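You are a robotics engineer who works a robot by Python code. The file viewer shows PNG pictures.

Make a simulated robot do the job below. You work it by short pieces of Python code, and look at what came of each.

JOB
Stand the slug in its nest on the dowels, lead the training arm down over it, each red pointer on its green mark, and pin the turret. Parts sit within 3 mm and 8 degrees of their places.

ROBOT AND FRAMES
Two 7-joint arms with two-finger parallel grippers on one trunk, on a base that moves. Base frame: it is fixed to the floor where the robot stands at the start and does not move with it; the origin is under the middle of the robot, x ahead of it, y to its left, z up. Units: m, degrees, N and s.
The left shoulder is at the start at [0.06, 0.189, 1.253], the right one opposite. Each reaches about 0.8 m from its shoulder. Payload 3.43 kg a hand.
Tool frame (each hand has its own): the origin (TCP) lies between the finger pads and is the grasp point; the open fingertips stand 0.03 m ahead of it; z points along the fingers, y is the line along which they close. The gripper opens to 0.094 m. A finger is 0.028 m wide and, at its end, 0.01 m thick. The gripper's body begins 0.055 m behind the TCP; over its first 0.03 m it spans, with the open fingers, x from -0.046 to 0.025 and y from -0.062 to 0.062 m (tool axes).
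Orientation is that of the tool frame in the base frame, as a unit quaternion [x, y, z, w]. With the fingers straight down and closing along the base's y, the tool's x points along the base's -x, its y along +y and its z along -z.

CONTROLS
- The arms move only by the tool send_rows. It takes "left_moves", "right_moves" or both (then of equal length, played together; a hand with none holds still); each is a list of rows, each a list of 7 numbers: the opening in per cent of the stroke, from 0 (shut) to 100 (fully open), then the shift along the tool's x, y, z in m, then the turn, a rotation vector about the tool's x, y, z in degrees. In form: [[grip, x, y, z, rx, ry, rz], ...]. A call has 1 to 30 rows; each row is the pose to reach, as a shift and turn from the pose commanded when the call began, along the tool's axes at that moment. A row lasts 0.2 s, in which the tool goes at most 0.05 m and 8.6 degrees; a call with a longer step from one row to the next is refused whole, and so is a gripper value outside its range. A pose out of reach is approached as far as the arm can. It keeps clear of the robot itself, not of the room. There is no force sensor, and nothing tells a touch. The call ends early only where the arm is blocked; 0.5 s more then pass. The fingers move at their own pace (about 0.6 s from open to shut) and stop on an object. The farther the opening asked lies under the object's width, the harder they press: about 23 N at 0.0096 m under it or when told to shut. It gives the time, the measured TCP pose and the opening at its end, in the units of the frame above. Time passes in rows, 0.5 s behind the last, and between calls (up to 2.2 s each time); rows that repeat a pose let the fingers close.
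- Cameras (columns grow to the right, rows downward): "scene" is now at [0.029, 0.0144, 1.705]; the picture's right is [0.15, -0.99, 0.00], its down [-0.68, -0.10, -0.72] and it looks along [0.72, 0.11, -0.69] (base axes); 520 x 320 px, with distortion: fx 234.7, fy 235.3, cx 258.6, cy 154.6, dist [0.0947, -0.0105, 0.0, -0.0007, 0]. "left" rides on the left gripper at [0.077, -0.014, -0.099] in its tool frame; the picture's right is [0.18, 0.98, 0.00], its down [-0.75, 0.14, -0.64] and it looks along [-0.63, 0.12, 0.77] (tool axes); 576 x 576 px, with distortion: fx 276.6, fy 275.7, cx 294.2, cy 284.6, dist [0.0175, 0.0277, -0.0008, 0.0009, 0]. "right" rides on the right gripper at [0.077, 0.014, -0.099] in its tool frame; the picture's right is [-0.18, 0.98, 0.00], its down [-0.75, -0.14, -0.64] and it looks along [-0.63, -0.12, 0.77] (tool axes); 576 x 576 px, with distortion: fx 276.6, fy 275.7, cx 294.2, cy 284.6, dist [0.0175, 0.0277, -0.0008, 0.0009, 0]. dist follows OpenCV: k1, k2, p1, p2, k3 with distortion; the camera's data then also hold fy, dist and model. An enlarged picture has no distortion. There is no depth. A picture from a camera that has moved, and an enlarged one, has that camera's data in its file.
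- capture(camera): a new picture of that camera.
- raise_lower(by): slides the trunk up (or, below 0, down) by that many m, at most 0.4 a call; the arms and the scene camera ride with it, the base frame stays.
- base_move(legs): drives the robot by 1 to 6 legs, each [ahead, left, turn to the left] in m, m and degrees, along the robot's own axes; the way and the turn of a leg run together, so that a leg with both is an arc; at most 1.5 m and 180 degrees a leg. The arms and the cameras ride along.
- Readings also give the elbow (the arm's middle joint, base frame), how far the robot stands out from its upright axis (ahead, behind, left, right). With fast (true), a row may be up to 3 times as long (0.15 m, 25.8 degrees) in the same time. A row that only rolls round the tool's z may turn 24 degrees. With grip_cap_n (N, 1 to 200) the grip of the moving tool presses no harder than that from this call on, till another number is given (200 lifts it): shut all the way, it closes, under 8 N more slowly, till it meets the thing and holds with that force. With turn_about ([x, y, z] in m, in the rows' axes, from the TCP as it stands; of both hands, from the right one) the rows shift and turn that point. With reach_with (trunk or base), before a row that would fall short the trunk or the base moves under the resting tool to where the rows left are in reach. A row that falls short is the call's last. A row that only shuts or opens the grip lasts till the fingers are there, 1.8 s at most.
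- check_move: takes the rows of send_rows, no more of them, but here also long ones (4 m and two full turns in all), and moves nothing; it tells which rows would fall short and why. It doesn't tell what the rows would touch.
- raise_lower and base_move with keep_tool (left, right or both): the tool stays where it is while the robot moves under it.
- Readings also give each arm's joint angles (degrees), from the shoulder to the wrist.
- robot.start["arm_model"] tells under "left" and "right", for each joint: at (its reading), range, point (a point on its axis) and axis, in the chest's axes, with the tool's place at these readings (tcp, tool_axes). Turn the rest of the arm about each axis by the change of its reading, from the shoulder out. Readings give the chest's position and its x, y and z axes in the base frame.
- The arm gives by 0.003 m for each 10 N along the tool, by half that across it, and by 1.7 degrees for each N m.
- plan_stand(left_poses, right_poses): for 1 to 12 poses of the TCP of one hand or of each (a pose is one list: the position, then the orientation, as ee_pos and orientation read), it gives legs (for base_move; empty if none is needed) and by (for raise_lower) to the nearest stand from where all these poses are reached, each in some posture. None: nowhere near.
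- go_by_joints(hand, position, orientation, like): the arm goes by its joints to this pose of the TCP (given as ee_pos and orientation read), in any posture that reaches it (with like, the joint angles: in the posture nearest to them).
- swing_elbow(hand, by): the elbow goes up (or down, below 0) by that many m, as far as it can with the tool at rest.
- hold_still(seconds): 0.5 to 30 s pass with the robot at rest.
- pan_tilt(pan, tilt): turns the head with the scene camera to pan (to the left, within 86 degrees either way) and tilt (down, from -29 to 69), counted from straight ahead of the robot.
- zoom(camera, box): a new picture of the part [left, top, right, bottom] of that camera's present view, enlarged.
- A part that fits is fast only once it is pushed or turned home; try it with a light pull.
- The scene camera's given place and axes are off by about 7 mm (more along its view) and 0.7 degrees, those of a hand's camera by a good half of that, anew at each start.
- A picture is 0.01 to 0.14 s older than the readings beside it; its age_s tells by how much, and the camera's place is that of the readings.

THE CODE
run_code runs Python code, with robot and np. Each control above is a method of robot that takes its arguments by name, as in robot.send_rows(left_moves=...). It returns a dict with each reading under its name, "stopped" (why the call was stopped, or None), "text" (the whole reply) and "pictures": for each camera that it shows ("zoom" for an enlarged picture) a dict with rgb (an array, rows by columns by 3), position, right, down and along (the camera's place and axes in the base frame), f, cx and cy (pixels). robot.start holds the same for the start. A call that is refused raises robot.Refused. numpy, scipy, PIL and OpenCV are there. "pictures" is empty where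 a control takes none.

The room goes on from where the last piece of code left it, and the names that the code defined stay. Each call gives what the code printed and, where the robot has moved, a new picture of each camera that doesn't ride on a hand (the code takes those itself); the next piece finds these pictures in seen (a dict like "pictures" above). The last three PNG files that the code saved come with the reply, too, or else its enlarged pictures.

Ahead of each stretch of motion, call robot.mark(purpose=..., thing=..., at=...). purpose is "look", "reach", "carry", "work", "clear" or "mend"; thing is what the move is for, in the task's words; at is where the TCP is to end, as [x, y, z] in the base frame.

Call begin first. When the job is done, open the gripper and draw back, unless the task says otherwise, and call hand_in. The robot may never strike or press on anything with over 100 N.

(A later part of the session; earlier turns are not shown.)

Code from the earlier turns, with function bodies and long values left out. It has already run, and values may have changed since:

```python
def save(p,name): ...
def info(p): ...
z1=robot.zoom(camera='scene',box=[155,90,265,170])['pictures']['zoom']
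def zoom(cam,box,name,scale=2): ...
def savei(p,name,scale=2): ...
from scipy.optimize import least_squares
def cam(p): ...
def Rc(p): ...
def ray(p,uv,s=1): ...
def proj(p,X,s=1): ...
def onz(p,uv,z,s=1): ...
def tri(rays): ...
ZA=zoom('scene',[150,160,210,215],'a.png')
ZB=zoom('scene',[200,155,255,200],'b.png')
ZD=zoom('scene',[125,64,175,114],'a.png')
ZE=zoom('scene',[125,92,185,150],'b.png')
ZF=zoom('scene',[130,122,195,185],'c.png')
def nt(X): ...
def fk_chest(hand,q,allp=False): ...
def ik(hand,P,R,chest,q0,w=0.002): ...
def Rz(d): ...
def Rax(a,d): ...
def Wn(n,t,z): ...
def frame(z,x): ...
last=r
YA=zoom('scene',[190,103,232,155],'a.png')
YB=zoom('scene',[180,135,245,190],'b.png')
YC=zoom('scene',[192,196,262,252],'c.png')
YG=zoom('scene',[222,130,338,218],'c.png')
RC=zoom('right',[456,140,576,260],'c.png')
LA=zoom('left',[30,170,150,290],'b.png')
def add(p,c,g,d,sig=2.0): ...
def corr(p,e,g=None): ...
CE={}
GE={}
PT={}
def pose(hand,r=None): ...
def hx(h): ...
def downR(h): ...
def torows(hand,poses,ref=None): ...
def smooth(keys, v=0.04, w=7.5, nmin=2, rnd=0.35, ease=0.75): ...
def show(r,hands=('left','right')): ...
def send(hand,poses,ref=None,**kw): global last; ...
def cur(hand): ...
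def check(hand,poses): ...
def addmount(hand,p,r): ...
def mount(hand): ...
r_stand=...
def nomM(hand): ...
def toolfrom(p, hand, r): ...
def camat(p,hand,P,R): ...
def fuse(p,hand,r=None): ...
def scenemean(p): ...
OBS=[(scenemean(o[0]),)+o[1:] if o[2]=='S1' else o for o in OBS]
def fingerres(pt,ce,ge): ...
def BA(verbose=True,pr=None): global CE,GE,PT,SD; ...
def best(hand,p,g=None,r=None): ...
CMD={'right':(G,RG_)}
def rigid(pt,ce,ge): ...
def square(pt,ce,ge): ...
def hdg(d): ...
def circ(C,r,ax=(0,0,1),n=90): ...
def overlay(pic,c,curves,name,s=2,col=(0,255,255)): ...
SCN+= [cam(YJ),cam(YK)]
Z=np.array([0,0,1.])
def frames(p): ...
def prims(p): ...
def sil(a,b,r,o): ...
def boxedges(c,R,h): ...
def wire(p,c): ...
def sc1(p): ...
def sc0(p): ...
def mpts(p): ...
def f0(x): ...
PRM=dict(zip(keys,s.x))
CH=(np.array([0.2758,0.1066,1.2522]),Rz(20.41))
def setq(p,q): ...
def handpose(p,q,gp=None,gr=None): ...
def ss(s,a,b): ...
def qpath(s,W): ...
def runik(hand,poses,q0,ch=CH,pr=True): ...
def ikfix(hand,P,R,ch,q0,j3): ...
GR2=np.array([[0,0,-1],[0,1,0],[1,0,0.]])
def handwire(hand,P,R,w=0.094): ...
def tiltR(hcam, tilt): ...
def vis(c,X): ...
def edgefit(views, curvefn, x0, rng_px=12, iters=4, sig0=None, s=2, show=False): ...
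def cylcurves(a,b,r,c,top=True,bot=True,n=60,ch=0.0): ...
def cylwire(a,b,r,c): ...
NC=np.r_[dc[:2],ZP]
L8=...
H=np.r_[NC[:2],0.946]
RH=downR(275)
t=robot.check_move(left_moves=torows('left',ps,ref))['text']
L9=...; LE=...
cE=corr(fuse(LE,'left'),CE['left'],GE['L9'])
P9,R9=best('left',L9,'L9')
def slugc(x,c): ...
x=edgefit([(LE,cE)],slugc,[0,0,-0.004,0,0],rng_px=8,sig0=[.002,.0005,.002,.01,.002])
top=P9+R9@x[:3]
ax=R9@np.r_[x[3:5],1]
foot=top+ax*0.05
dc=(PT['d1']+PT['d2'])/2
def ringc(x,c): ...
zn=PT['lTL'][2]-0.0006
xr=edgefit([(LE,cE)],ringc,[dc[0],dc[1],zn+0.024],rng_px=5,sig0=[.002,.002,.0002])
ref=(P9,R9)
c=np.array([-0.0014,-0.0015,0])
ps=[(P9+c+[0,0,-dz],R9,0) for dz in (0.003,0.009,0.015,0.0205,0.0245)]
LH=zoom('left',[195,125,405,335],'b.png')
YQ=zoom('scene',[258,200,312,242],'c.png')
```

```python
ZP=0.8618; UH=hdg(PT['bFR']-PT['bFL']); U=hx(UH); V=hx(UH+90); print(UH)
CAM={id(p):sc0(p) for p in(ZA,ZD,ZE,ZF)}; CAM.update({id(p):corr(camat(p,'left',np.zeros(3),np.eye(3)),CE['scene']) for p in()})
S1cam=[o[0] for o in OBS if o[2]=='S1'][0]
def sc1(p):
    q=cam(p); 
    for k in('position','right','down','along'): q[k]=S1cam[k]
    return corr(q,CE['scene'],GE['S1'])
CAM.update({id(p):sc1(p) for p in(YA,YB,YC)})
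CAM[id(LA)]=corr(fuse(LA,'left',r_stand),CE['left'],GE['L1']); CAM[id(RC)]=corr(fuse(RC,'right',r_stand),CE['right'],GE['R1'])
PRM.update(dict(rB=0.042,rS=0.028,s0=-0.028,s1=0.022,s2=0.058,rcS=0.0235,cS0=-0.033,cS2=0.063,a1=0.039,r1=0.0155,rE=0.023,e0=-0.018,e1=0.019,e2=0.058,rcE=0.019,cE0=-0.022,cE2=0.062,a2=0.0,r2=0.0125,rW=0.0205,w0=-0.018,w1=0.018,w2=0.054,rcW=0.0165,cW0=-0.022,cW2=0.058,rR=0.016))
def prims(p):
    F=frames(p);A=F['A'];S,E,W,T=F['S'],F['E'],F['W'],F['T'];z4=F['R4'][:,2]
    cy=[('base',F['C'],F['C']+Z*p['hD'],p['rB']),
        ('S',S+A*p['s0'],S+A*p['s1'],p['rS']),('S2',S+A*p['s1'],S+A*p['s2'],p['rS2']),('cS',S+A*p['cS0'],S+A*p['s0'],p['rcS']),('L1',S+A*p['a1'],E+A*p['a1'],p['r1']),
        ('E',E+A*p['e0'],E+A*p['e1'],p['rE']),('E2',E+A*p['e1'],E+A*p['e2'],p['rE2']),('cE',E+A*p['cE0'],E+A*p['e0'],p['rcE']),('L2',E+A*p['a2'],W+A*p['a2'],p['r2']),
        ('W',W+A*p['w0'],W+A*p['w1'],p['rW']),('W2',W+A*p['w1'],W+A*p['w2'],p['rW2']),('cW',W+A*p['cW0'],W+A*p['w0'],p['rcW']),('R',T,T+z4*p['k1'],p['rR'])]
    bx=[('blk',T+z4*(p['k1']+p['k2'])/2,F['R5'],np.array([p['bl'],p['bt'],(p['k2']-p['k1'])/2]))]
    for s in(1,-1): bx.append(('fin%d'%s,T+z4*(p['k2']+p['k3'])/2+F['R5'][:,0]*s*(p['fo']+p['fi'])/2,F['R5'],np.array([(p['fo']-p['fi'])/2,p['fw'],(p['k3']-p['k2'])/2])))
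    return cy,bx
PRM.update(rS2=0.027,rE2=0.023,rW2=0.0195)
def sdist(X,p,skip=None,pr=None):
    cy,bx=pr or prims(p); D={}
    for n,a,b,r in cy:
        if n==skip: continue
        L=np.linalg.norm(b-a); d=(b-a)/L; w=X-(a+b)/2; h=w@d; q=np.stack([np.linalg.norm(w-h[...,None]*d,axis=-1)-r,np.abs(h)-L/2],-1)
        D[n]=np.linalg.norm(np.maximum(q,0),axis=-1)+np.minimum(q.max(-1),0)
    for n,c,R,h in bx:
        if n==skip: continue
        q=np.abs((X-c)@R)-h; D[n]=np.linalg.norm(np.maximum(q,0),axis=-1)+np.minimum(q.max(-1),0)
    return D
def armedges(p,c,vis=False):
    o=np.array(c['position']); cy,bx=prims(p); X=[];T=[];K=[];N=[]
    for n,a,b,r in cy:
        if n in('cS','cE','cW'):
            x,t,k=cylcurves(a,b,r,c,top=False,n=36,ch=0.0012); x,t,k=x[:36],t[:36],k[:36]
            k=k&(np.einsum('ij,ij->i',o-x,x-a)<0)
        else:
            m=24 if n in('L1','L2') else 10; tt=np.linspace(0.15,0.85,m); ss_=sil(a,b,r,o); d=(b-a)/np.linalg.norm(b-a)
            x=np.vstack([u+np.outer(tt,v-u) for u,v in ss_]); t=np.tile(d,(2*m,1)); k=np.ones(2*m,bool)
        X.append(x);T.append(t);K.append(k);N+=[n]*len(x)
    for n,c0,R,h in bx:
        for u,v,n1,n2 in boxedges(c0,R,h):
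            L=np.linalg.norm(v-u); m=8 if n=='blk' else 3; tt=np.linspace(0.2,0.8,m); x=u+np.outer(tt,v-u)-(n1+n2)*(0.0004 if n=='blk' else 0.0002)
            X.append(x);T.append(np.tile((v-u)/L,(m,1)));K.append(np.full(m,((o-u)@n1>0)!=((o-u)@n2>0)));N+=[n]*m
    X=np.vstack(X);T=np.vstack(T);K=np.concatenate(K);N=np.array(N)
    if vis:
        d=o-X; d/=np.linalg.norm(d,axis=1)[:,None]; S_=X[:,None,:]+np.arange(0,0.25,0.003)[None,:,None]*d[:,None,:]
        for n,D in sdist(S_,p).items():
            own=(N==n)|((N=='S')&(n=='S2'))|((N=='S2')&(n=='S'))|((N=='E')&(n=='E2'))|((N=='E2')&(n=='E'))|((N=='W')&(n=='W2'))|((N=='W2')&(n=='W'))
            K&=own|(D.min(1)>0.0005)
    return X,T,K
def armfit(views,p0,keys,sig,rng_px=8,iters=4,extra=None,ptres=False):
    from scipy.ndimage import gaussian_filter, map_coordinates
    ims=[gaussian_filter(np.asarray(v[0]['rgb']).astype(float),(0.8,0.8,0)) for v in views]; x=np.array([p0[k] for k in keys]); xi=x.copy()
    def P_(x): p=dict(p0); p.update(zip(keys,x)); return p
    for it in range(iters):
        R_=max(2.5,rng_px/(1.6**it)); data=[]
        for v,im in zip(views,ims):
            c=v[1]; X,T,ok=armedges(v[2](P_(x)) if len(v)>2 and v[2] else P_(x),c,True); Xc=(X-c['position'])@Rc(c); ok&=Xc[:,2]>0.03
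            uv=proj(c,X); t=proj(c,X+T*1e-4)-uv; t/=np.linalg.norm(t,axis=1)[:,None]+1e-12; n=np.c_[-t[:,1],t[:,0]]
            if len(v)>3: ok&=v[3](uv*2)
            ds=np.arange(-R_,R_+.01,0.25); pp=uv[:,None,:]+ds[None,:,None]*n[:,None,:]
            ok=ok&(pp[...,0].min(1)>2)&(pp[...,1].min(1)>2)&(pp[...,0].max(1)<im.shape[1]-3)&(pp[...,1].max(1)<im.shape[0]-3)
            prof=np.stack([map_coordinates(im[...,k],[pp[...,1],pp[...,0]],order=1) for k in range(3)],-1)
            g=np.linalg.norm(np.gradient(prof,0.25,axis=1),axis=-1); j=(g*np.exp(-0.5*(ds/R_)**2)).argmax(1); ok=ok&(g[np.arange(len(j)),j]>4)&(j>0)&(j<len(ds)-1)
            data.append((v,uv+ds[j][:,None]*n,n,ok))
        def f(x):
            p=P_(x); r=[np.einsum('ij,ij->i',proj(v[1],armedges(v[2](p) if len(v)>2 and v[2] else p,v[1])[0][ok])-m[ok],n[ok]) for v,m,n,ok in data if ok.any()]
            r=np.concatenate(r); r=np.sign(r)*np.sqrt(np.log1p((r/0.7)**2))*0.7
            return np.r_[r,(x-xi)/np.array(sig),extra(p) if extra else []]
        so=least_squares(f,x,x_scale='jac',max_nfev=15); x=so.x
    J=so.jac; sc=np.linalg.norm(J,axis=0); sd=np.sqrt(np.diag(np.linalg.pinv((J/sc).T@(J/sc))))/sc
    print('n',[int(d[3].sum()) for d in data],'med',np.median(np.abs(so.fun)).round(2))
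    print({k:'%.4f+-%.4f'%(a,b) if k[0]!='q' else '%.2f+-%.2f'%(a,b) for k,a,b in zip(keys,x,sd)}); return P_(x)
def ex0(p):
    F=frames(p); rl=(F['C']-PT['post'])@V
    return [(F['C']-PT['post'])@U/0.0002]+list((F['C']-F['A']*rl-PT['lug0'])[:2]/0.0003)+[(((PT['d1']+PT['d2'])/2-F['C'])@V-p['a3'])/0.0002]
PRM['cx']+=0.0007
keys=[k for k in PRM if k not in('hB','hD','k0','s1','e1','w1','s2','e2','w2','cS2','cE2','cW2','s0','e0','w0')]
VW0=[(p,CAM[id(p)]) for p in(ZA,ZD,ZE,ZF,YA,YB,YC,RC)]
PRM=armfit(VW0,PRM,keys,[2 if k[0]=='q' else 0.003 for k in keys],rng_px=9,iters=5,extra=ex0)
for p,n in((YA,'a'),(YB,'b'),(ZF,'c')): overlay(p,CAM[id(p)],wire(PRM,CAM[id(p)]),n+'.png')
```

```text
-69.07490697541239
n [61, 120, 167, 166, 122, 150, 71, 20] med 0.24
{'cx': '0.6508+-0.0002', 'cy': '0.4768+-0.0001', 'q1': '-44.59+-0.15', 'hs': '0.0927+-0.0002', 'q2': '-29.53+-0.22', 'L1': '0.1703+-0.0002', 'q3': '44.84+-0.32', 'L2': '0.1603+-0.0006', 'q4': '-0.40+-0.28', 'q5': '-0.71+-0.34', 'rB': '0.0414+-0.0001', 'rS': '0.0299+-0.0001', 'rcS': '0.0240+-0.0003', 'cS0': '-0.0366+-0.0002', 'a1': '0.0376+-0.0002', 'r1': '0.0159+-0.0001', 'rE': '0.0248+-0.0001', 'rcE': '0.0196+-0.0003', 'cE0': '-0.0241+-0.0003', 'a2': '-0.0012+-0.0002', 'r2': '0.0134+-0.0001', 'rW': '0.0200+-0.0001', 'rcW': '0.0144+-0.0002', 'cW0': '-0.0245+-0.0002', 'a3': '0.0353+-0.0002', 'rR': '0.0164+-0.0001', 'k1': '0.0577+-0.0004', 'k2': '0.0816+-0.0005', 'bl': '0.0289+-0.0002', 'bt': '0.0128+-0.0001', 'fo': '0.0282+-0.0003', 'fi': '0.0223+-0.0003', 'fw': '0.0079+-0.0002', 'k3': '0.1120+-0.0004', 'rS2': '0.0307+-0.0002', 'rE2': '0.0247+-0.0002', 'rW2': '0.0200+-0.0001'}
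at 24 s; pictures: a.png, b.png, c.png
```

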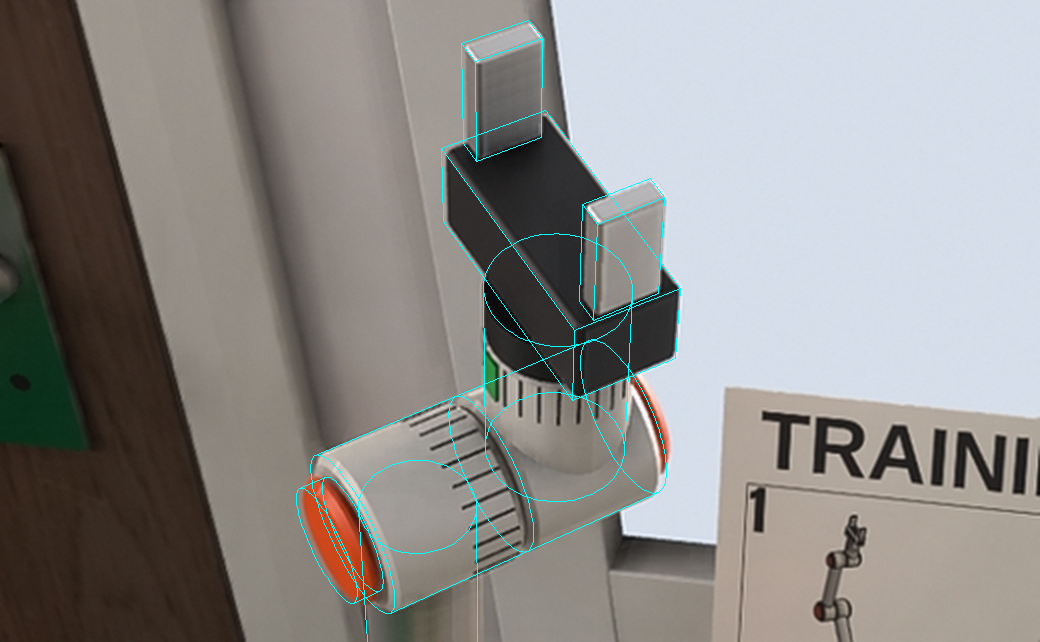

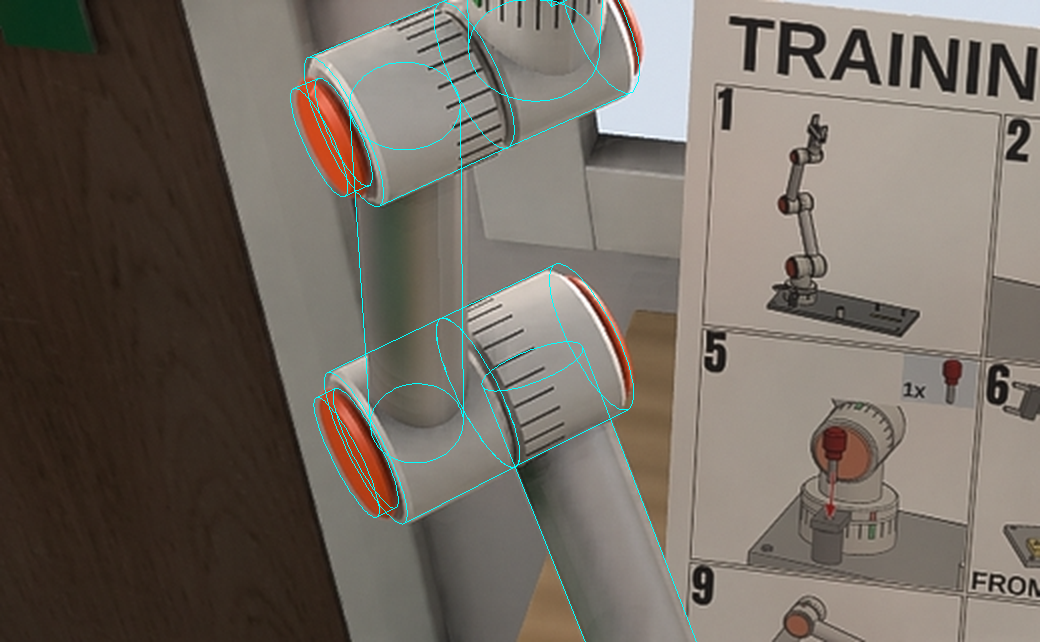

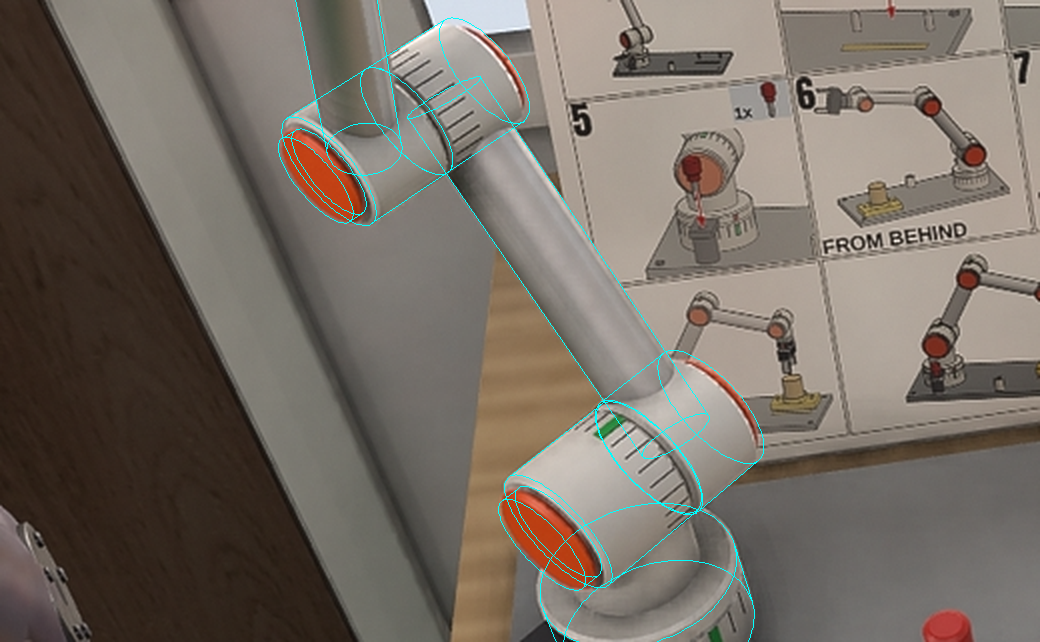

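```python
def handpts(hand,P,R,w,wrist=True):
    m,M=nomM(hand); pts=[];
    def boxp(c,Rm,h,n=(3,3,3)):
        g=np.array(np.meshgrid(*[np.linspace(-1,1,k) for k in n])).reshape(3,-1).T; return c+(g*h)@Rm.T
    parts={'fing':np.vstack([boxp(np.array([0,s*(w/2+0.005),0.015]),np.eye(3),np.array([0.014,0.005,0.015]),(5,2,6)) for s in(1,-1)]+[boxp(np.array([0,s*(w/2+0.0075),-0.027]),np.eye(3),np.array([0.014,0.0075,0.028]),(5,2,8)) for s in(1,-1)]),
      'body':np.vstack([boxp(np.array([0,0,-0.085]),np.eye(3),np.array([0.025,0.046,0.03]),(6,10,5)),boxp(np.array([-0.034,0,-0.085]),np.eye(3),np.array([0.012,0.028,0.03]),(3,7,5))]),
      'cam':np.vstack([boxp(m-M[:,2]*0.012,M,np.array([0.016,0.016,0.014]),(4,4,3)),np.linspace(m-M[:,2]*0.02,[0.04,0,-0.135],6)]),
      'wrist':np.vstack([circ([0,0,z],0.048,n=16) for z in np.arange(-0.25,-0.11,0.02)])}
    return {k:P+v@R.T for k,v in parts.items()}
bn0=0.885; blean=np.radians(17)
def envd(X,p,skipblk=False):
    D=sdist(X,p)
    if skipblk: D.pop('blk')
    n=X@V-(PT['d1']@V-0.8134); D['board']=np.where(X[:,2]<1.2,((bn0+(X[:,2]-0.85)*np.tan(blean))-n)*np.cos(blean),1)
    D['plate']=X[:,2]-ZP
    for nm,c,r,zt_ in(('slug',dc,0.02,0.926),('pin',PT['pin0'],0.011,0.914),('post',PT['post'],0.013,0.893)):
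        q=np.stack([np.linalg.norm((X-c)[:,:2],axis=1)-r,X[:,2]-zt_],-1); D[nm]=np.linalg.norm(np.maximum(q,0),axis=-1)+np.minimum(q.max(-1),0)
    return D
def clear(hand,P,R,w,p,q=None,skipblk=False,skip=()):
    hp=handpts(hand,P,R,w); out=[]
    if q is not None:
        _,_,pts=fk_chest(hand,q,True); pts=[CH[0]+CH[1]@x for x in pts]
        hp['fore']=np.linspace(pts[3],pts[5],12); hp['upper']=np.linspace(pts[2],pts[3],6)
    for k,X in hp.items():
        D=envd(X,p,skipblk); 
        for s_ in skip: D.pop(s_,None)
        n=min(D,key=lambda a:D[a].min()); out.append((D[n].min()-(0.06 if k in('fore','upper') else 0),k,n))
    out.sort(); return ['%s-%s %.0f'%(k,n,d*1000) for d,k,n in out[:2]]
GP=np.array([0.018,0,0.073])
Qs=[PRM[k] for k in('q1','q2','q3','q4','q5')]
Pg,Rg=handpose(PRM,Qs,GP,GR2); Ppre=Pg-Rg[:,2]*0.068; print(nt(Pg),nt(Ppre))
ref=CMD['left']; qa=np.array(last['left_joint angles'])
Pa,Ra=fk_chest('left',qa); print('model err',(CH[0]+CH[1]@Pa-ref[0])*1000)
up=ref[0]+[0,0,0.055]; q1_,_=ik('left',up,ref[1],CH,qa,w=0.01)
qb,e=ik('left',Ppre,Rg,CH,[-30,12,30,112,70,-90,153],w=0.01); print(q1_.round(0),qb.round(0),e)
def fkw(hand,q): P,R=fk_chest(hand,q); return CH[0]+CH[1]@P,CH[1]@R
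keysJ=[]
for s_ in np.linspace(0,1,13)[1:]:
    a=np.array([s_,ss(s_,-0.6,1.0)*1.0,s_,ss(s_,-0.6,1.0),ss(s_,0.33,1.15)/ss(1,0.33,1.15),s_,s_]); a[[1,3]]=1-(1-s_)**1.6
    q=q1_+(qb-q1_)*a; keysJ.append((*fkw('left',q),62))
def densify(keys,v,w,ease=0.75): return smooth(keys,v=v,w=w,rnd=0.5,ease=ease)
ps=densify([(ref[0],ref[1],62),(up,ref[1],62)]+keysJ,0.044,8.2); print(len(ps))
q=qa
for P,R,g in ps:
    q,e=ik('left',P,R,CH,q,w=0.01); print(nt(P).round(3),q.round(0),round(e,1),clear('left',P,R,0.058,PRM,q))
print(robot.check_move(left_moves=torows('left',[(ref[0],ref[1],62)]+ps,ref))['text'])
```

```text
[0.8049 0.201  1.3232] [0.7587 0.1542 1.3057]
model err [-2.4418 -0.6194  2.8265]
[-25.  59.  11.  67.  -0.  43.  99.] [ -34.   15.   32.  110.   74. -100.  157.] 0.0005784128145727034
25
[ 0.814 -0.019  0.932] [-25.  65.  12.  63.  -0.  40.  99.] 0.0 ['fing-slug 9', 'body-board 60']
[ 0.814 -0.02   0.963] [-25.  61.  11.  66.  -0.  42.  99.] 0.0 ['fing-slug 11', 'body-board 68']
[ 0.822 -0.027  0.987] [-25.  56.  12.  70.   0.  37. 102.] 0.0 ['fing-slug 29', 'body-board 74']
[ 0.832 -0.037  1.003] [-26.  52.  14.  73.   0.  29. 105.] 0.0 ['fing-slug 39', 'body-board 77']
[ 0.842 -0.048  1.022] [-26.  48.  16.  77.   0.  20. 108.] 0.0 ['fing-board 41', 'body-board 81']
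[ 0.85  -0.058  1.042] [-27.  44.  17.  80.   1.  12. 111.] 0.0 ['fing-board 40', 'body-board 87']
[ 0.856 -0.067  1.064] [-27.  40.  19.  83.   2.   4. 113.] 0.0 ['fing-board 41', 'body-board 95']
[ 0.86  -0.075  1.087] [-28.  37.  21.  86.  -0.  -5. 119.] 0.0 ['fing-board 45', 'body-board 104']
[ 0.862 -0.08   1.109] [-28.  34.  22.  89.   1. -12. 122.] 0.0 ['fing-board 50', 'body-board 114']
[ 0.865 -0.082  1.13 ] [-29.  31.  23.  91.   4. -19. 124.] 0.0 ['fing-board 55', 'body-board 123']
[ 0.866 -0.079  1.15 ] [-29.  29.  25.  93.   8. -25. 127.] 0.0 ['fing-board 61', 'body-board 131']
[ 0.868 -0.073  1.167] [-30.  27.  26.  94.  12. -31. 129.] 0.0 ['fing-board 66', 'body-board 142']
[ 0.869 -0.063  1.184] [-30.  25.  27.  96.  16. -37. 131.] 0.0 ['fing-board 72', 'body-board 150']
[ 0.87  -0.05   1.199] [-30.  23.  28.  97.  21. -42. 134.] 0.0 ['fing-board 80', 'body-board 157']
[ 0.869 -0.034  1.213] [-31.  21.  29.  99.  26. -48. 136.] 0.0 ['fing-board 94', 'body-board 166']
[ 0.867 -0.016  1.226] [-31.  20.  30. 100.  31. -53. 138.] 0.0 ['fing-board 97', 'body-blk 158']
[0.862 0.005 1.237] [-32.  19.  31. 101.  37. -58. 140.] 0.0 ['body-W2 145', 'fing-blk 147']
[0.856 0.027 1.248] [-32.  17.  31. 102.  42. -63. 142.] 0.0 ['fing-W2 128', 'body-blk 128']
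[0.846 0.05  1.258] [-32.  16.  32. 103.  48. -69. 144.] 0.0 ['fing-W2 104', 'body-blk 113']
[0.834 0.074 1.267] [-33.  15.  33. 104.  54. -74. 146.] 0.0 ['fing-blk 78', 'body-blk 100']
[0.819 0.097 1.276] [-33.  14.  34. 105.  59. -80. 148.] 0.0 ['fing-blk 50', 'body-blk 94']
[0.801 0.119 1.285] [-33.  13.  35. 106.  65. -86. 150.] 0.0 ['fing-blk 22', 'body-blk 97']
[0.781 0.137 1.295] [-34.  13.  36. 106.  69. -93. 153.] 0.0 ['fing-blk 21', 'body-blk 105']
[0.764 0.15  1.303] [-34.  12.  37. 106.  73. -98. 155.] 0.0 ['fing-blk 27', 'body-blk 111']
[0.759 0.154 1.306] [-34.  12.  37. 106.  74. -99. 156.] 0.0 ['fing-blk 32', 'body-blk 112']
every row is in reach
at 24 s; pictures: scene
```

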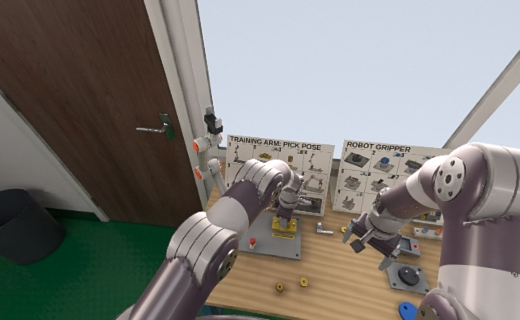

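```python
for a,b in(((424,31),(923,113)),((63,67),(139,34))):
    X,e=tri([ray(sc0(z1),a),ray(sc1(YG),b,2)]); print(nt(X),e)
print(nt(onz(sc0(ZB),(948,33),0.85,2)))
Pfar=Pg-Rg[:,2]*0.115
qb,e=ik('left',Pfar,Rg,CH,[-30,12,30,112,70,-90,153],w=0.01); print(qb.round(0),e)
keysJ=[]
for s_ in np.linspace(0,1,13)[1:]:
    a=np.array([s_,0,s_,0,ss(s_,0.33,1.3)/ss(1,0.33,1.3),s_,s_]); a[[1,3]]=1-(1-s_)**2.2; a[0]=s_**1.5
    q=q1_+(qb-q1_)*a; keysJ.append((*fkw('left',q),62))
ps=densify([(ref[0],ref[1],62),(up,ref[1],62)]+keysJ[:-1]+[(Pfar,Rg,62),(Ppre,Rg,62)],0.045,8.3); print(len(ps))
q=qa
for P,R,g in ps:
    q,e=ik('left',P,R,CH,q,w=0.01); print(nt(P).round(3),q.round(0),round(e,1),clear('left',P,R,0.058,PRM,q))
ps=[(ref[0],ref[1],62)]+ps
print(robot.check_move(left_moves=torows('left',ps,ref))['text'])
```

```text
[ 1.0309 -0.1719  1.1161] [0.2, 0.2]
[1.0231 0.245  1.1187] [0.3, 0.3]
[ 0.8879 -0.1749  0.85  ]
[ -42.   16.   34.  110.   82. -103.  159.] 0.0009000540176605263
25
[ 0.814 -0.019  0.933] [-25.  65.  11.  64.  -0.  40.  99.] 0.0 ['fing-slug 9', 'body-board 60']
[ 0.814 -0.02   0.965] [-25.  61.  11.  66.  -0.  42.  99.] 0.0 ['fing-slug 12', 'body-board 69']
[ 0.821 -0.025  0.993] [-25.  54.  13.  71.   0.  36. 102.] 0.0 ['fing-slug 34', 'body-board 77']
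[ 0.83  -0.033  1.015] [-25.  49.  15.  76.   0.  27. 106.] 0.0 ['fing-slug 50', 'body-board 84']
[ 0.836 -0.043  1.038] [-26.  44.  17.  80.  -0.  18. 109.] 0.0 ['fing-board 52', 'body-board 93']
[ 0.84  -0.052  1.061] [-27.  39.  18.  85.   1.  10. 112.] 0.0 ['fing-board 54', 'body-board 104']
[ 0.843 -0.062  1.085] [-28.  32.  25.  85.   7.   1. 110.] 0.0 ['fing-board 60', 'body-board 116']
[ 0.843 -0.072  1.109] [-28.  29.  27.  88.  -0.  -7. 121.] 0.0 ['fing-board 67', 'body-board 128']
[ 0.843 -0.079  1.131] [-29.  25.  29.  91.   2. -15. 124.] 0.0 ['fing-board 76', 'body-board 140']
[ 0.843 -0.082  1.152] [-30.  23.  30.  93.   6. -22. 126.] 0.0 ['fing-board 83', 'body-board 151']
[ 0.843 -0.08   1.171] [-31.  20.  32.  95.  10. -29. 129.] 0.0 ['fing-board 90', 'body-board 164']
[ 0.843 -0.075  1.188] [-32.  18.  33.  96.  15. -36. 131.] 0.0 ['fing-board 96', 'body-board 172']
[ 0.843 -0.065  1.203] [-33.  17.  34.  98.  20. -42. 134.] 0.0 ['fing-board 105', 'fore-fin1 180']
[ 0.843 -0.052  1.217] [-34.  15.  35.  99.  25. -48. 136.] 0.0 ['fing-board 122', 'body-blk 182']
[ 0.841 -0.037  1.229] [-34.  14.  36. 100.  31. -53. 138.] 0.0 ['fing-board 125', 'body-blk 176']
[ 0.837 -0.018  1.24 ] [-35.  13.  37. 101.  37. -59. 140.] 0.0 ['body-blk 165', 'fing-blk 167']
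[0.83  0.002 1.249] [-36.  12.  38. 102.  43. -65. 142.] 0.0 ['fing-blk 150', 'body-blk 152']
[0.821 0.024 1.257] [-37.  12.  39. 102.  50. -71. 144.] 0.0 ['fing-blk 127', 'body-blk 142']
[0.809 0.047 1.265] [-38.  11.  40. 102.  56. -77. 146.] 0.0 ['fing-blk 102', 'body-blk 133']
[0.793 0.068 1.272] [-39.  10.  41. 103.  63. -83. 148.] 0.0 ['fing-blk 75', 'body-blk 132']
[0.773 0.089 1.279] [-40.  10.  42. 103.  69. -89. 151.] 0.0 ['fing-blk 61', 'body-blk 138']
[0.75  0.107 1.286] [-41.  10.  43. 103.  76. -96. 153.] 0.0 ['fing-blk 65', 'body-blk 149']
[0.734 0.125 1.295] [ -41.   10.   44.  102.   80. -102.  155.] 0.0 ['fing-blk 68', 'body-blk 151']
[0.751 0.147 1.303] [ -36.    9.   43.  103.   76. -100.  154.] 0.0 ['fing-blk 41', 'body-blk 123']
[0.759 0.154 1.306] [-34.   9.  43. 102.  74. -99. 154.] 0.0 ['fing-blk 32', 'body-blk 112']
every row is in reach
at 24 s; pictures: scene
```

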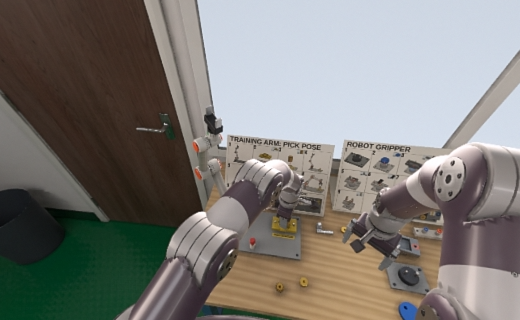

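```python
blean=np.radians(27)
from scipy.spatial.distance import cdist
RHP=np.vstack(list(handpts('right',*pose('right'),0.094).values()))
print('to right hand',min(cdist(np.vstack(list(handpts('left',P,R,0.058).values())),RHP).min() for P,R,g in ps))
ps1=[(ref[0],ref[1],62)]+[(ref[0]+[0,0,dz],ref[1],62) for dz in(0.015,0.04,0.055)]
robot.mark(purpose='clear',thing='slug',at=up.tolist())
send('left',ps1,ref); LI=zoom('left',[195,70,405,280],'b.png'); r11=last
ref=(up,ref[1])
ps=densify([(up,ref[1],62)]+keysJ[:-1]+[(Pfar,Rg,62),(Ppre,Rg,62)],0.045,8.3); print(len(ps))
t=robot.check_move(left_moves=torows('left',ps,ref))['text']; print(t)
if 'every row' in t:
    robot.mark(purpose='reach',thing='training arm',at=Pg.tolist())
    send('left',ps,ref); CMD['left']=(Ppre,Rg)
    L12=robot.capture(camera='left')['pictures']['left']; savei(L12,'a.png'); r12=last
```

```text
to right hand 0.08643392153844379
t 26.4 stopped None chest [0.277, 0.1058, 1.2519]
left [0.7672, 0.2639, 0.978] [ 0.8111 -0.0187  0.978 ] [0.736, -0.677, -0.002, 0.0] w 0.0581 [-24.9, 57.3, 11.8, 68.7, -0.2, 42.2, 99.4]
rows 4 err mm [-2.5 -0.4  1.5] deg [ 0.01 -0.05 -0.03]
["left joints allow a turn about the tool's z of: [270.0, -70.0]"]
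24
every row is in reach
t 32.1 stopped None chest [0.277, 0.1054, 1.2491]
left [0.6549, 0.4098, 1.3054] [0.7564 0.1571 1.3054] [0.514, 0.331, 0.663, -0.432] w 0.0581 [-33.8, 1.2, 53.0, 96.4, 73.4, -97.6, 150.6]
rows 24 err mm [-3.1  1.9 -0.3] deg [-0.21  0.22  0.3 ]
["left joints allow a turn about the tool's z of: [330.0, -30.0]"]
at 32 s; pictures: scene, b.png, a.png
```

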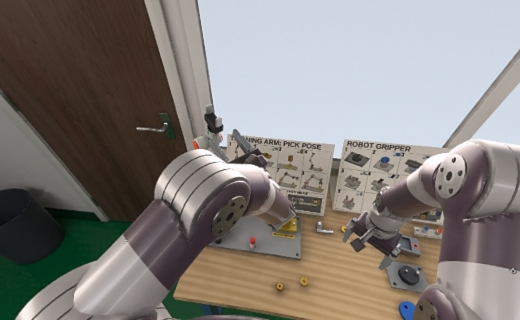

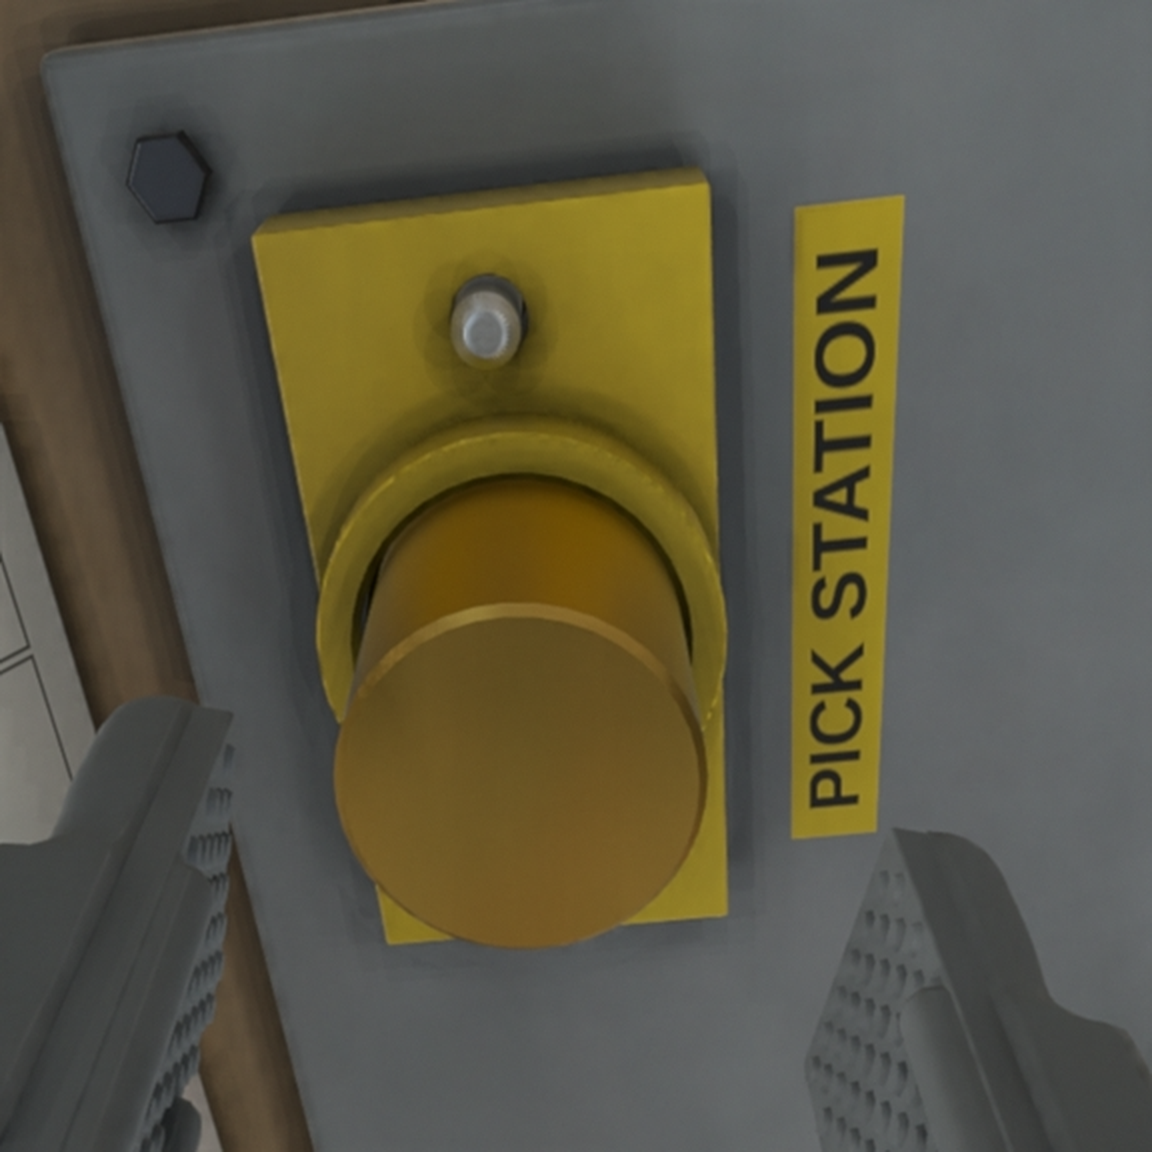

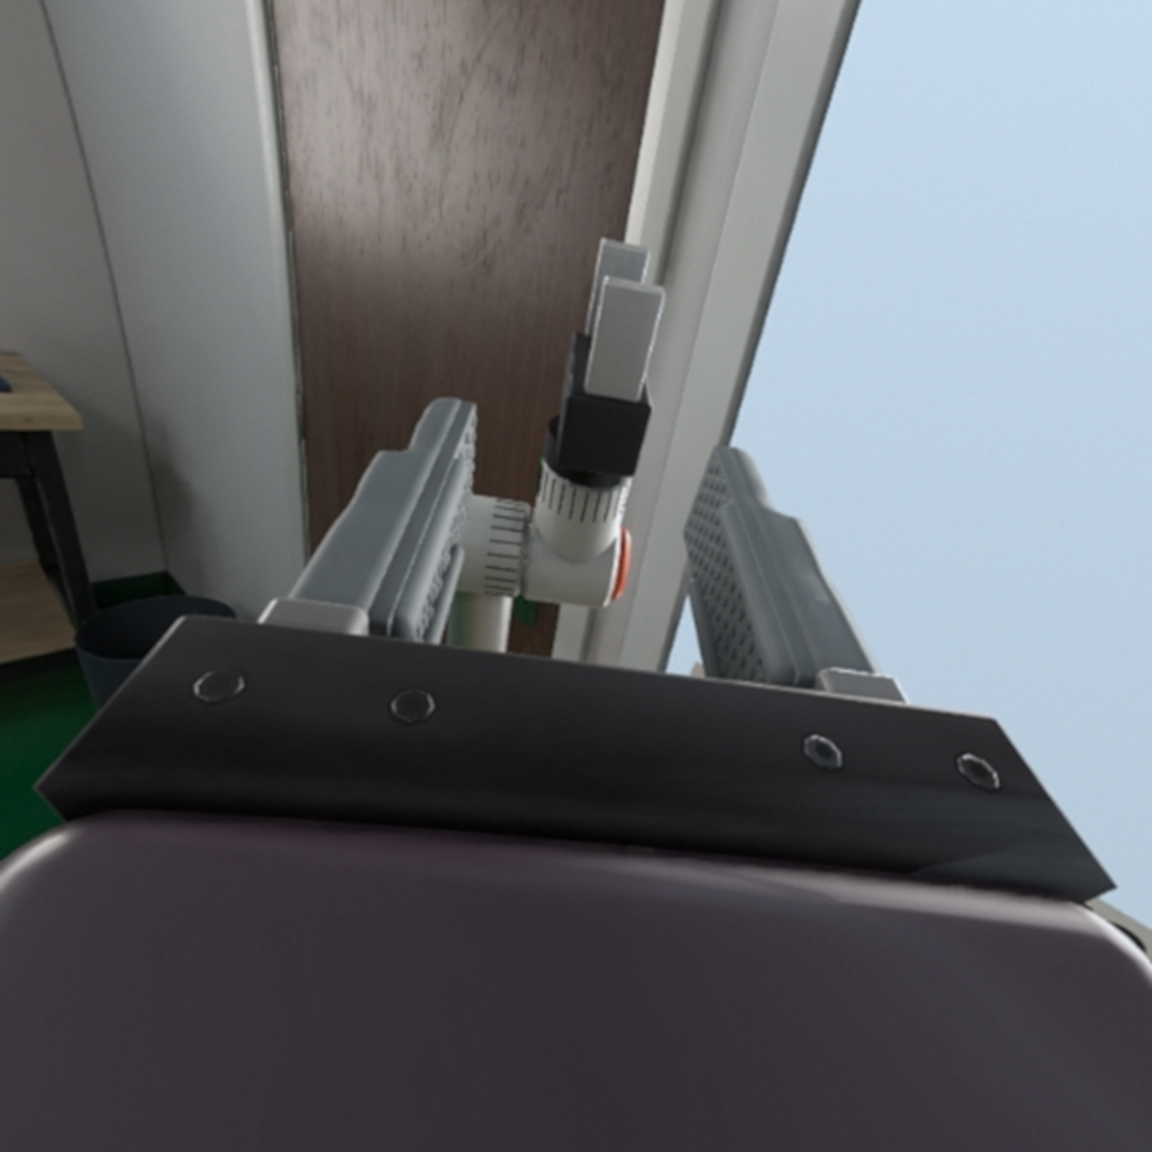

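```python
LJ=zoom('left',[244,200,340,296],'a.png'); LK=zoom('left',[195,110,405,320],'b.png')
YR=zoom('scene',[190,103,250,160],'c.png')
```

```text
at 32 s; pictures: a.png, b.png, c.png
```

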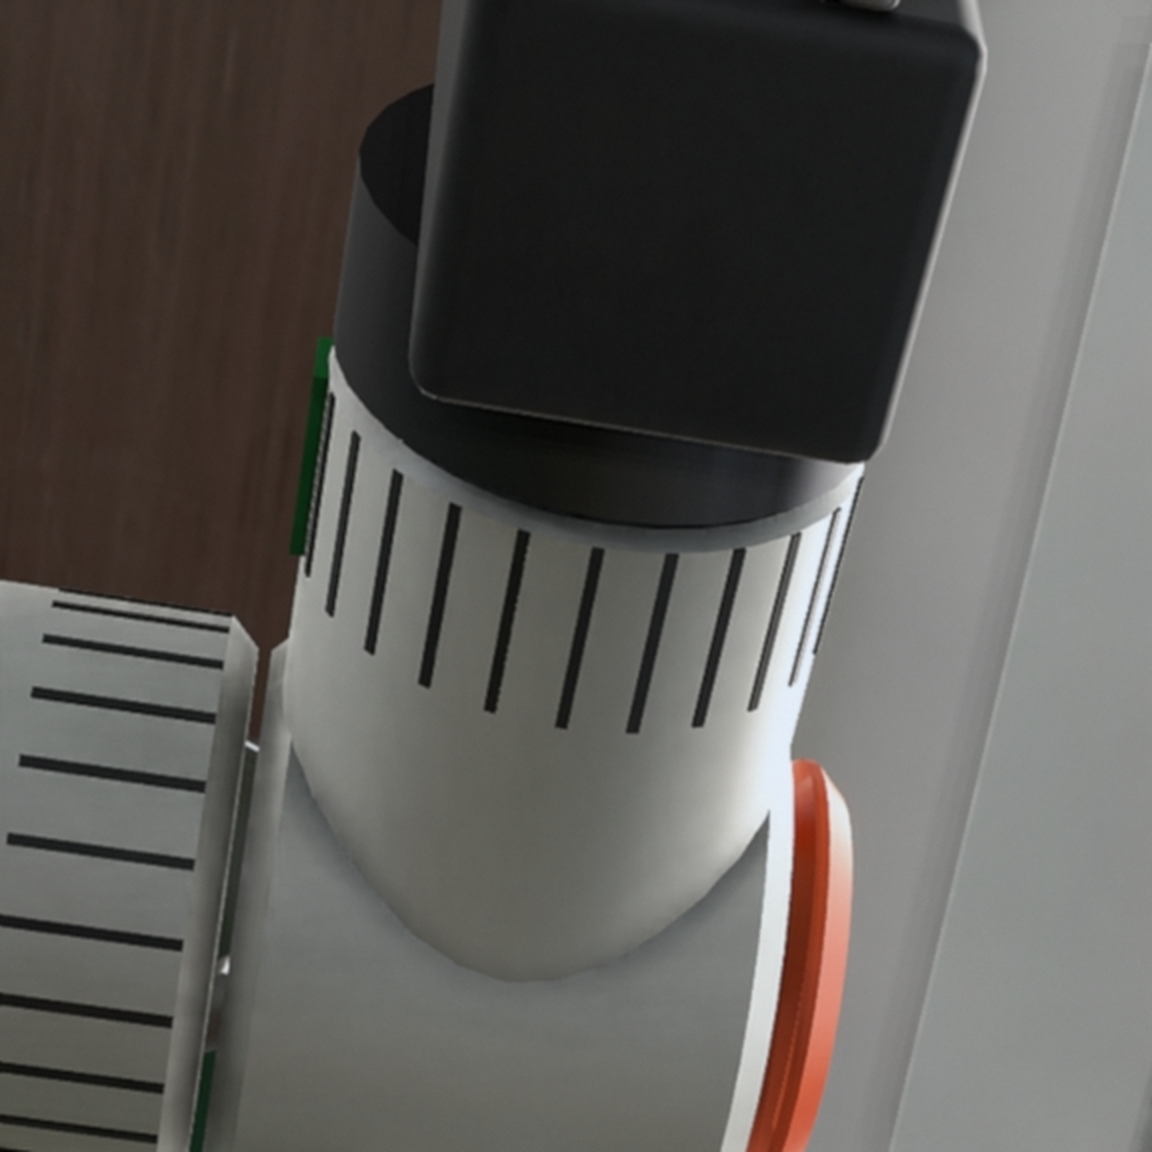

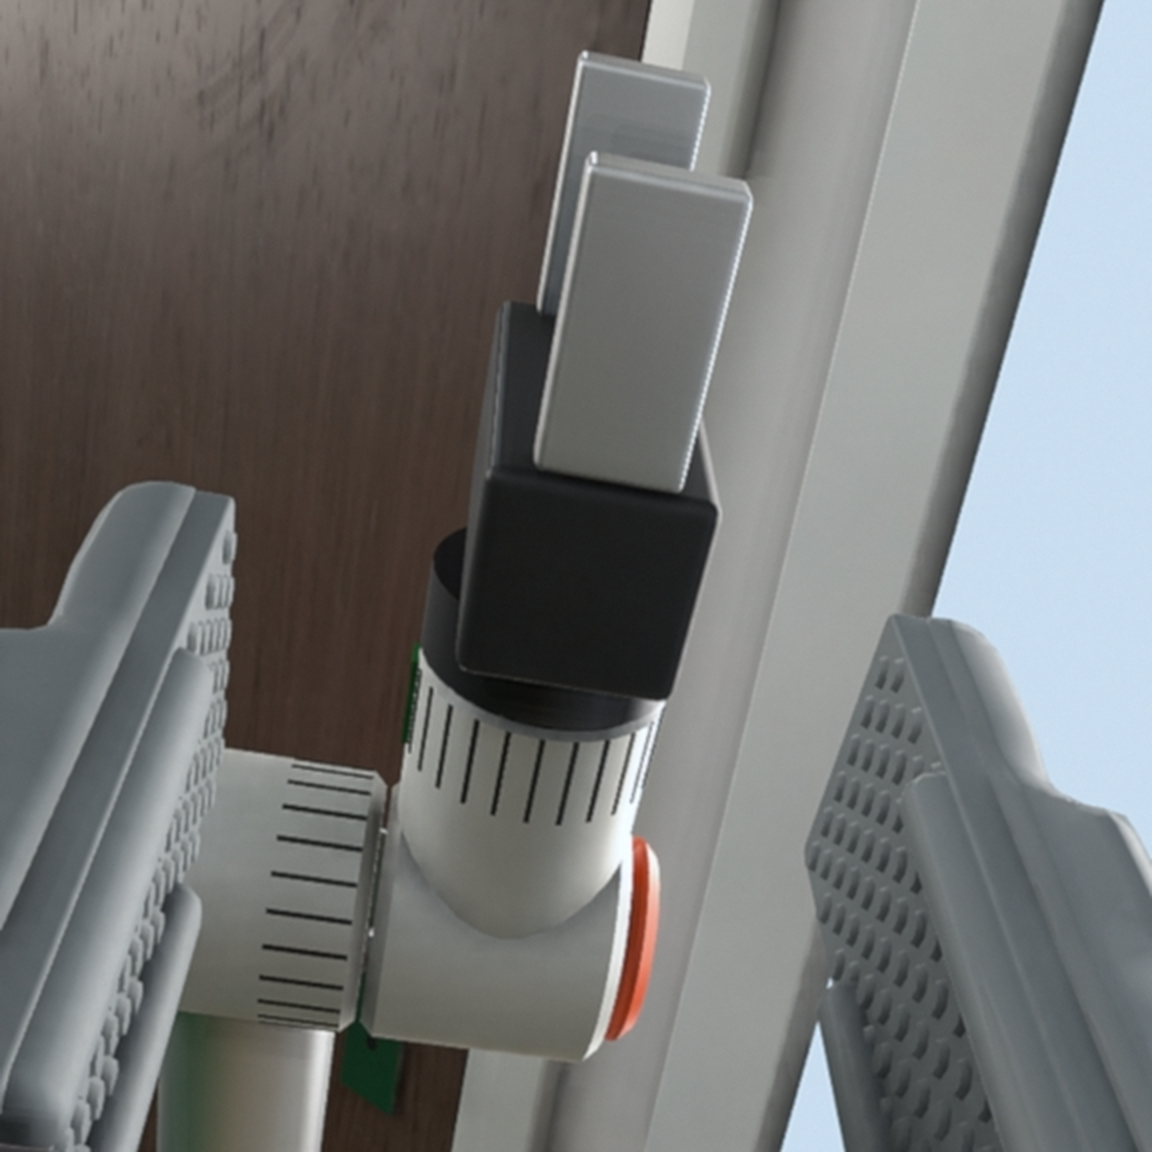

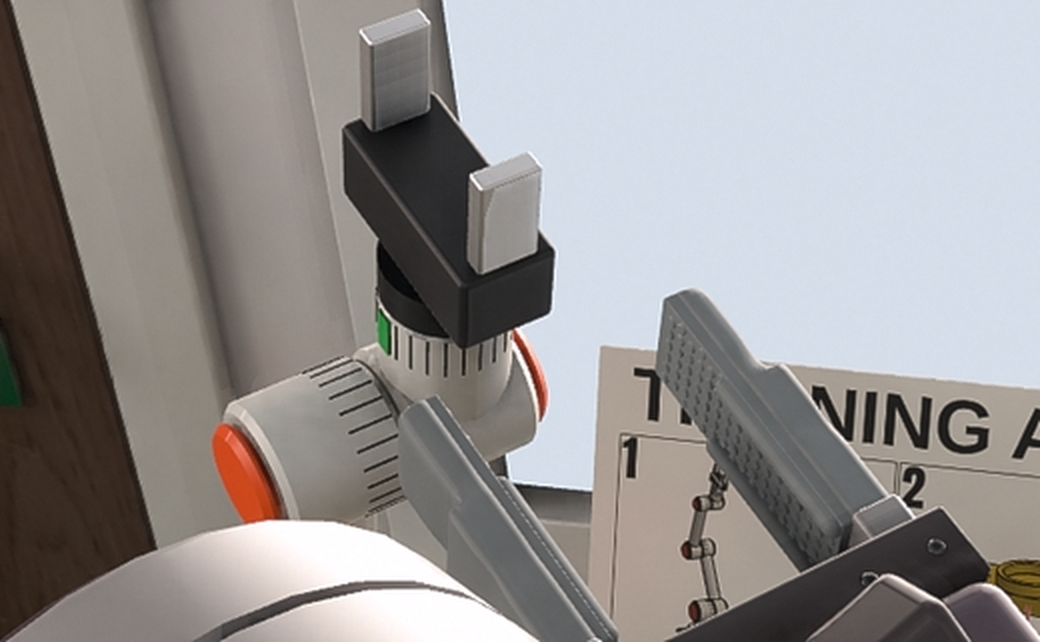

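```python
cK=corr(fuse(LK,'left'),CE['left']); 
P12,R12=toolfrom(L12,'left',r12)
ks=['q1','q2','q3','q4','q5','k1','k2','k3','bl','bt','fo','fi','fw','rR','L2','hs','cx','cy','L1']
PRM=armfit(VW0+[(LK,cK,None,lambda uv:uv[:,0]>245)],PRM,ks,[1 if k[0]=='q' else 0.001 for k in ks],rng_px=8,iters=4,extra=ex0)
overlay(LK,cK,wire(PRM,cK),'a.png')
Qs=np.array([PRM[k] for k in('q1','q2','q3','q4','q5')])
GRa=np.array([[0,1,0],[0,0,1],[1,0,0.]]); print(np.linalg.det(GRa)); GPa=np.array([0,-0.012,0.0697])
CH=(np.array([0.2763,0.1061,1.251]),Rz(20.41))
for roll in(0,10,20):
  for dz in(0,0.08,0.15):
    P,R=handpose(PRM,Qs+[0,0,0,0,roll],GPa,GRa); ch=(CH[0]+[0,0,dz],CH[1])
    out=[ikfix('left',P,R,ch,np.array([30,10,40,110,-75,-90,170.]),j3) for j3 in(-10,10,30,50)]
    print('roll',roll,'dz',dz,[q.round(0).astype(int).tolist() for q,e in out])
```

```text
n [61, 119, 167, 167, 121, 153, 71, 20, 81] med 0.25
{'q1': '-44.62+-0.09', 'q2': '-29.66+-0.15', 'q3': '44.97+-0.21', 'q4': '-0.38+-0.14', 'q5': '-0.42+-0.16', 'k1': '0.0574+-0.0002', 'k2': '0.0815+-0.0003', 'k3': '0.1118+-0.0002', 'bl': '0.0288+-0.0002', 'bt': '0.0129+-0.0001', 'fo': '0.0282+-0.0002', 'fi': '0.0221+-0.0002', 'fw': '0.0079+-0.0001', 'rR': '0.0164+-0.0001', 'L2': '0.1602+-0.0003', 'hs': '0.0927+-0.0001', 'cx': '0.6510+-0.0001', 'cy': '0.4768+-0.0001', 'L1': '0.1703+-0.0002'}
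1.0
roll 0 dz 0 [[29, 31, -10, 124, -77, -81, 200], [29, 20, 10, 113, -77, -80, 201], [29, 9, 30, 100, -78, -80, 204], [29, -2, 50, 86, -79, -79, 209]]
roll 0 dz 0.08 [[29, 43, -10, 126, -75, -84, 186], [29, 32, 10, 115, -75, -84, 187], [29, 21, 30, 102, -76, -83, 191], [29, 10, 50, 88, -76, -82, 196]]
roll 0 dz 0.15 [[29, 55, -10, 124, -74, -87, 176], [29, 44, 10, 113, -74, -86, 178], [29, 33, 30, 100, -75, -85, 181], [29, 23, 50, 86, -75, -84, 186]]
roll 10 dz 0 [[27, 28, -10, 132, -64, -79, 192], [27, 17, 10, 122, -64, -78, 193], [27, 6, 30, 109, -65, -77, 196], [27, -6, 50, 96, -66, -74, 202]]
roll 10 dz 0.08 [[27, 42, -10, 134, -62, -85, 178], [27, 31, 10, 123, -62, -85, 180], [27, 20, 30, 111, -63, -83, 183], [27, 8, 50, 97, -63, -81, 188]]
roll 10 dz 0.15 [[27, 55, -10, 131, -62, -90, 169], [27, 44, 10, 120, -62, -90, 170], [27, 33, 30, 108, -62, -88, 173], [27, 21, 50, 94, -62, -86, 178]]
roll 20 dz 0 [[23, 26, -10, 139, -49, -79, 184], [23, 15, 10, 129, -49, -78, 185], [23, 4, 30, 117, -50, -75, 188], [23, -9, 50, 103, -51, -72, 193]]
roll 20 dz 0.08 [[23, 41, -10, 140, -48, -89, 172], [23, 31, 10, 130, -48, -88, 173], [23, 19, 30, 118, -48, -86, 176], [23, 6, 50, 104, -48, -82, 180]]
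roll 20 dz 0.15 [[23, 56, -10, 137, -48, -97, 164], [23, 45, 10, 126, -48, -96, 165], [23, 33, 30, 114, -48, -93, 168], [23, 21, 50, 101, -48, -90, 172]]
at 32 s; pictures: a.png
```

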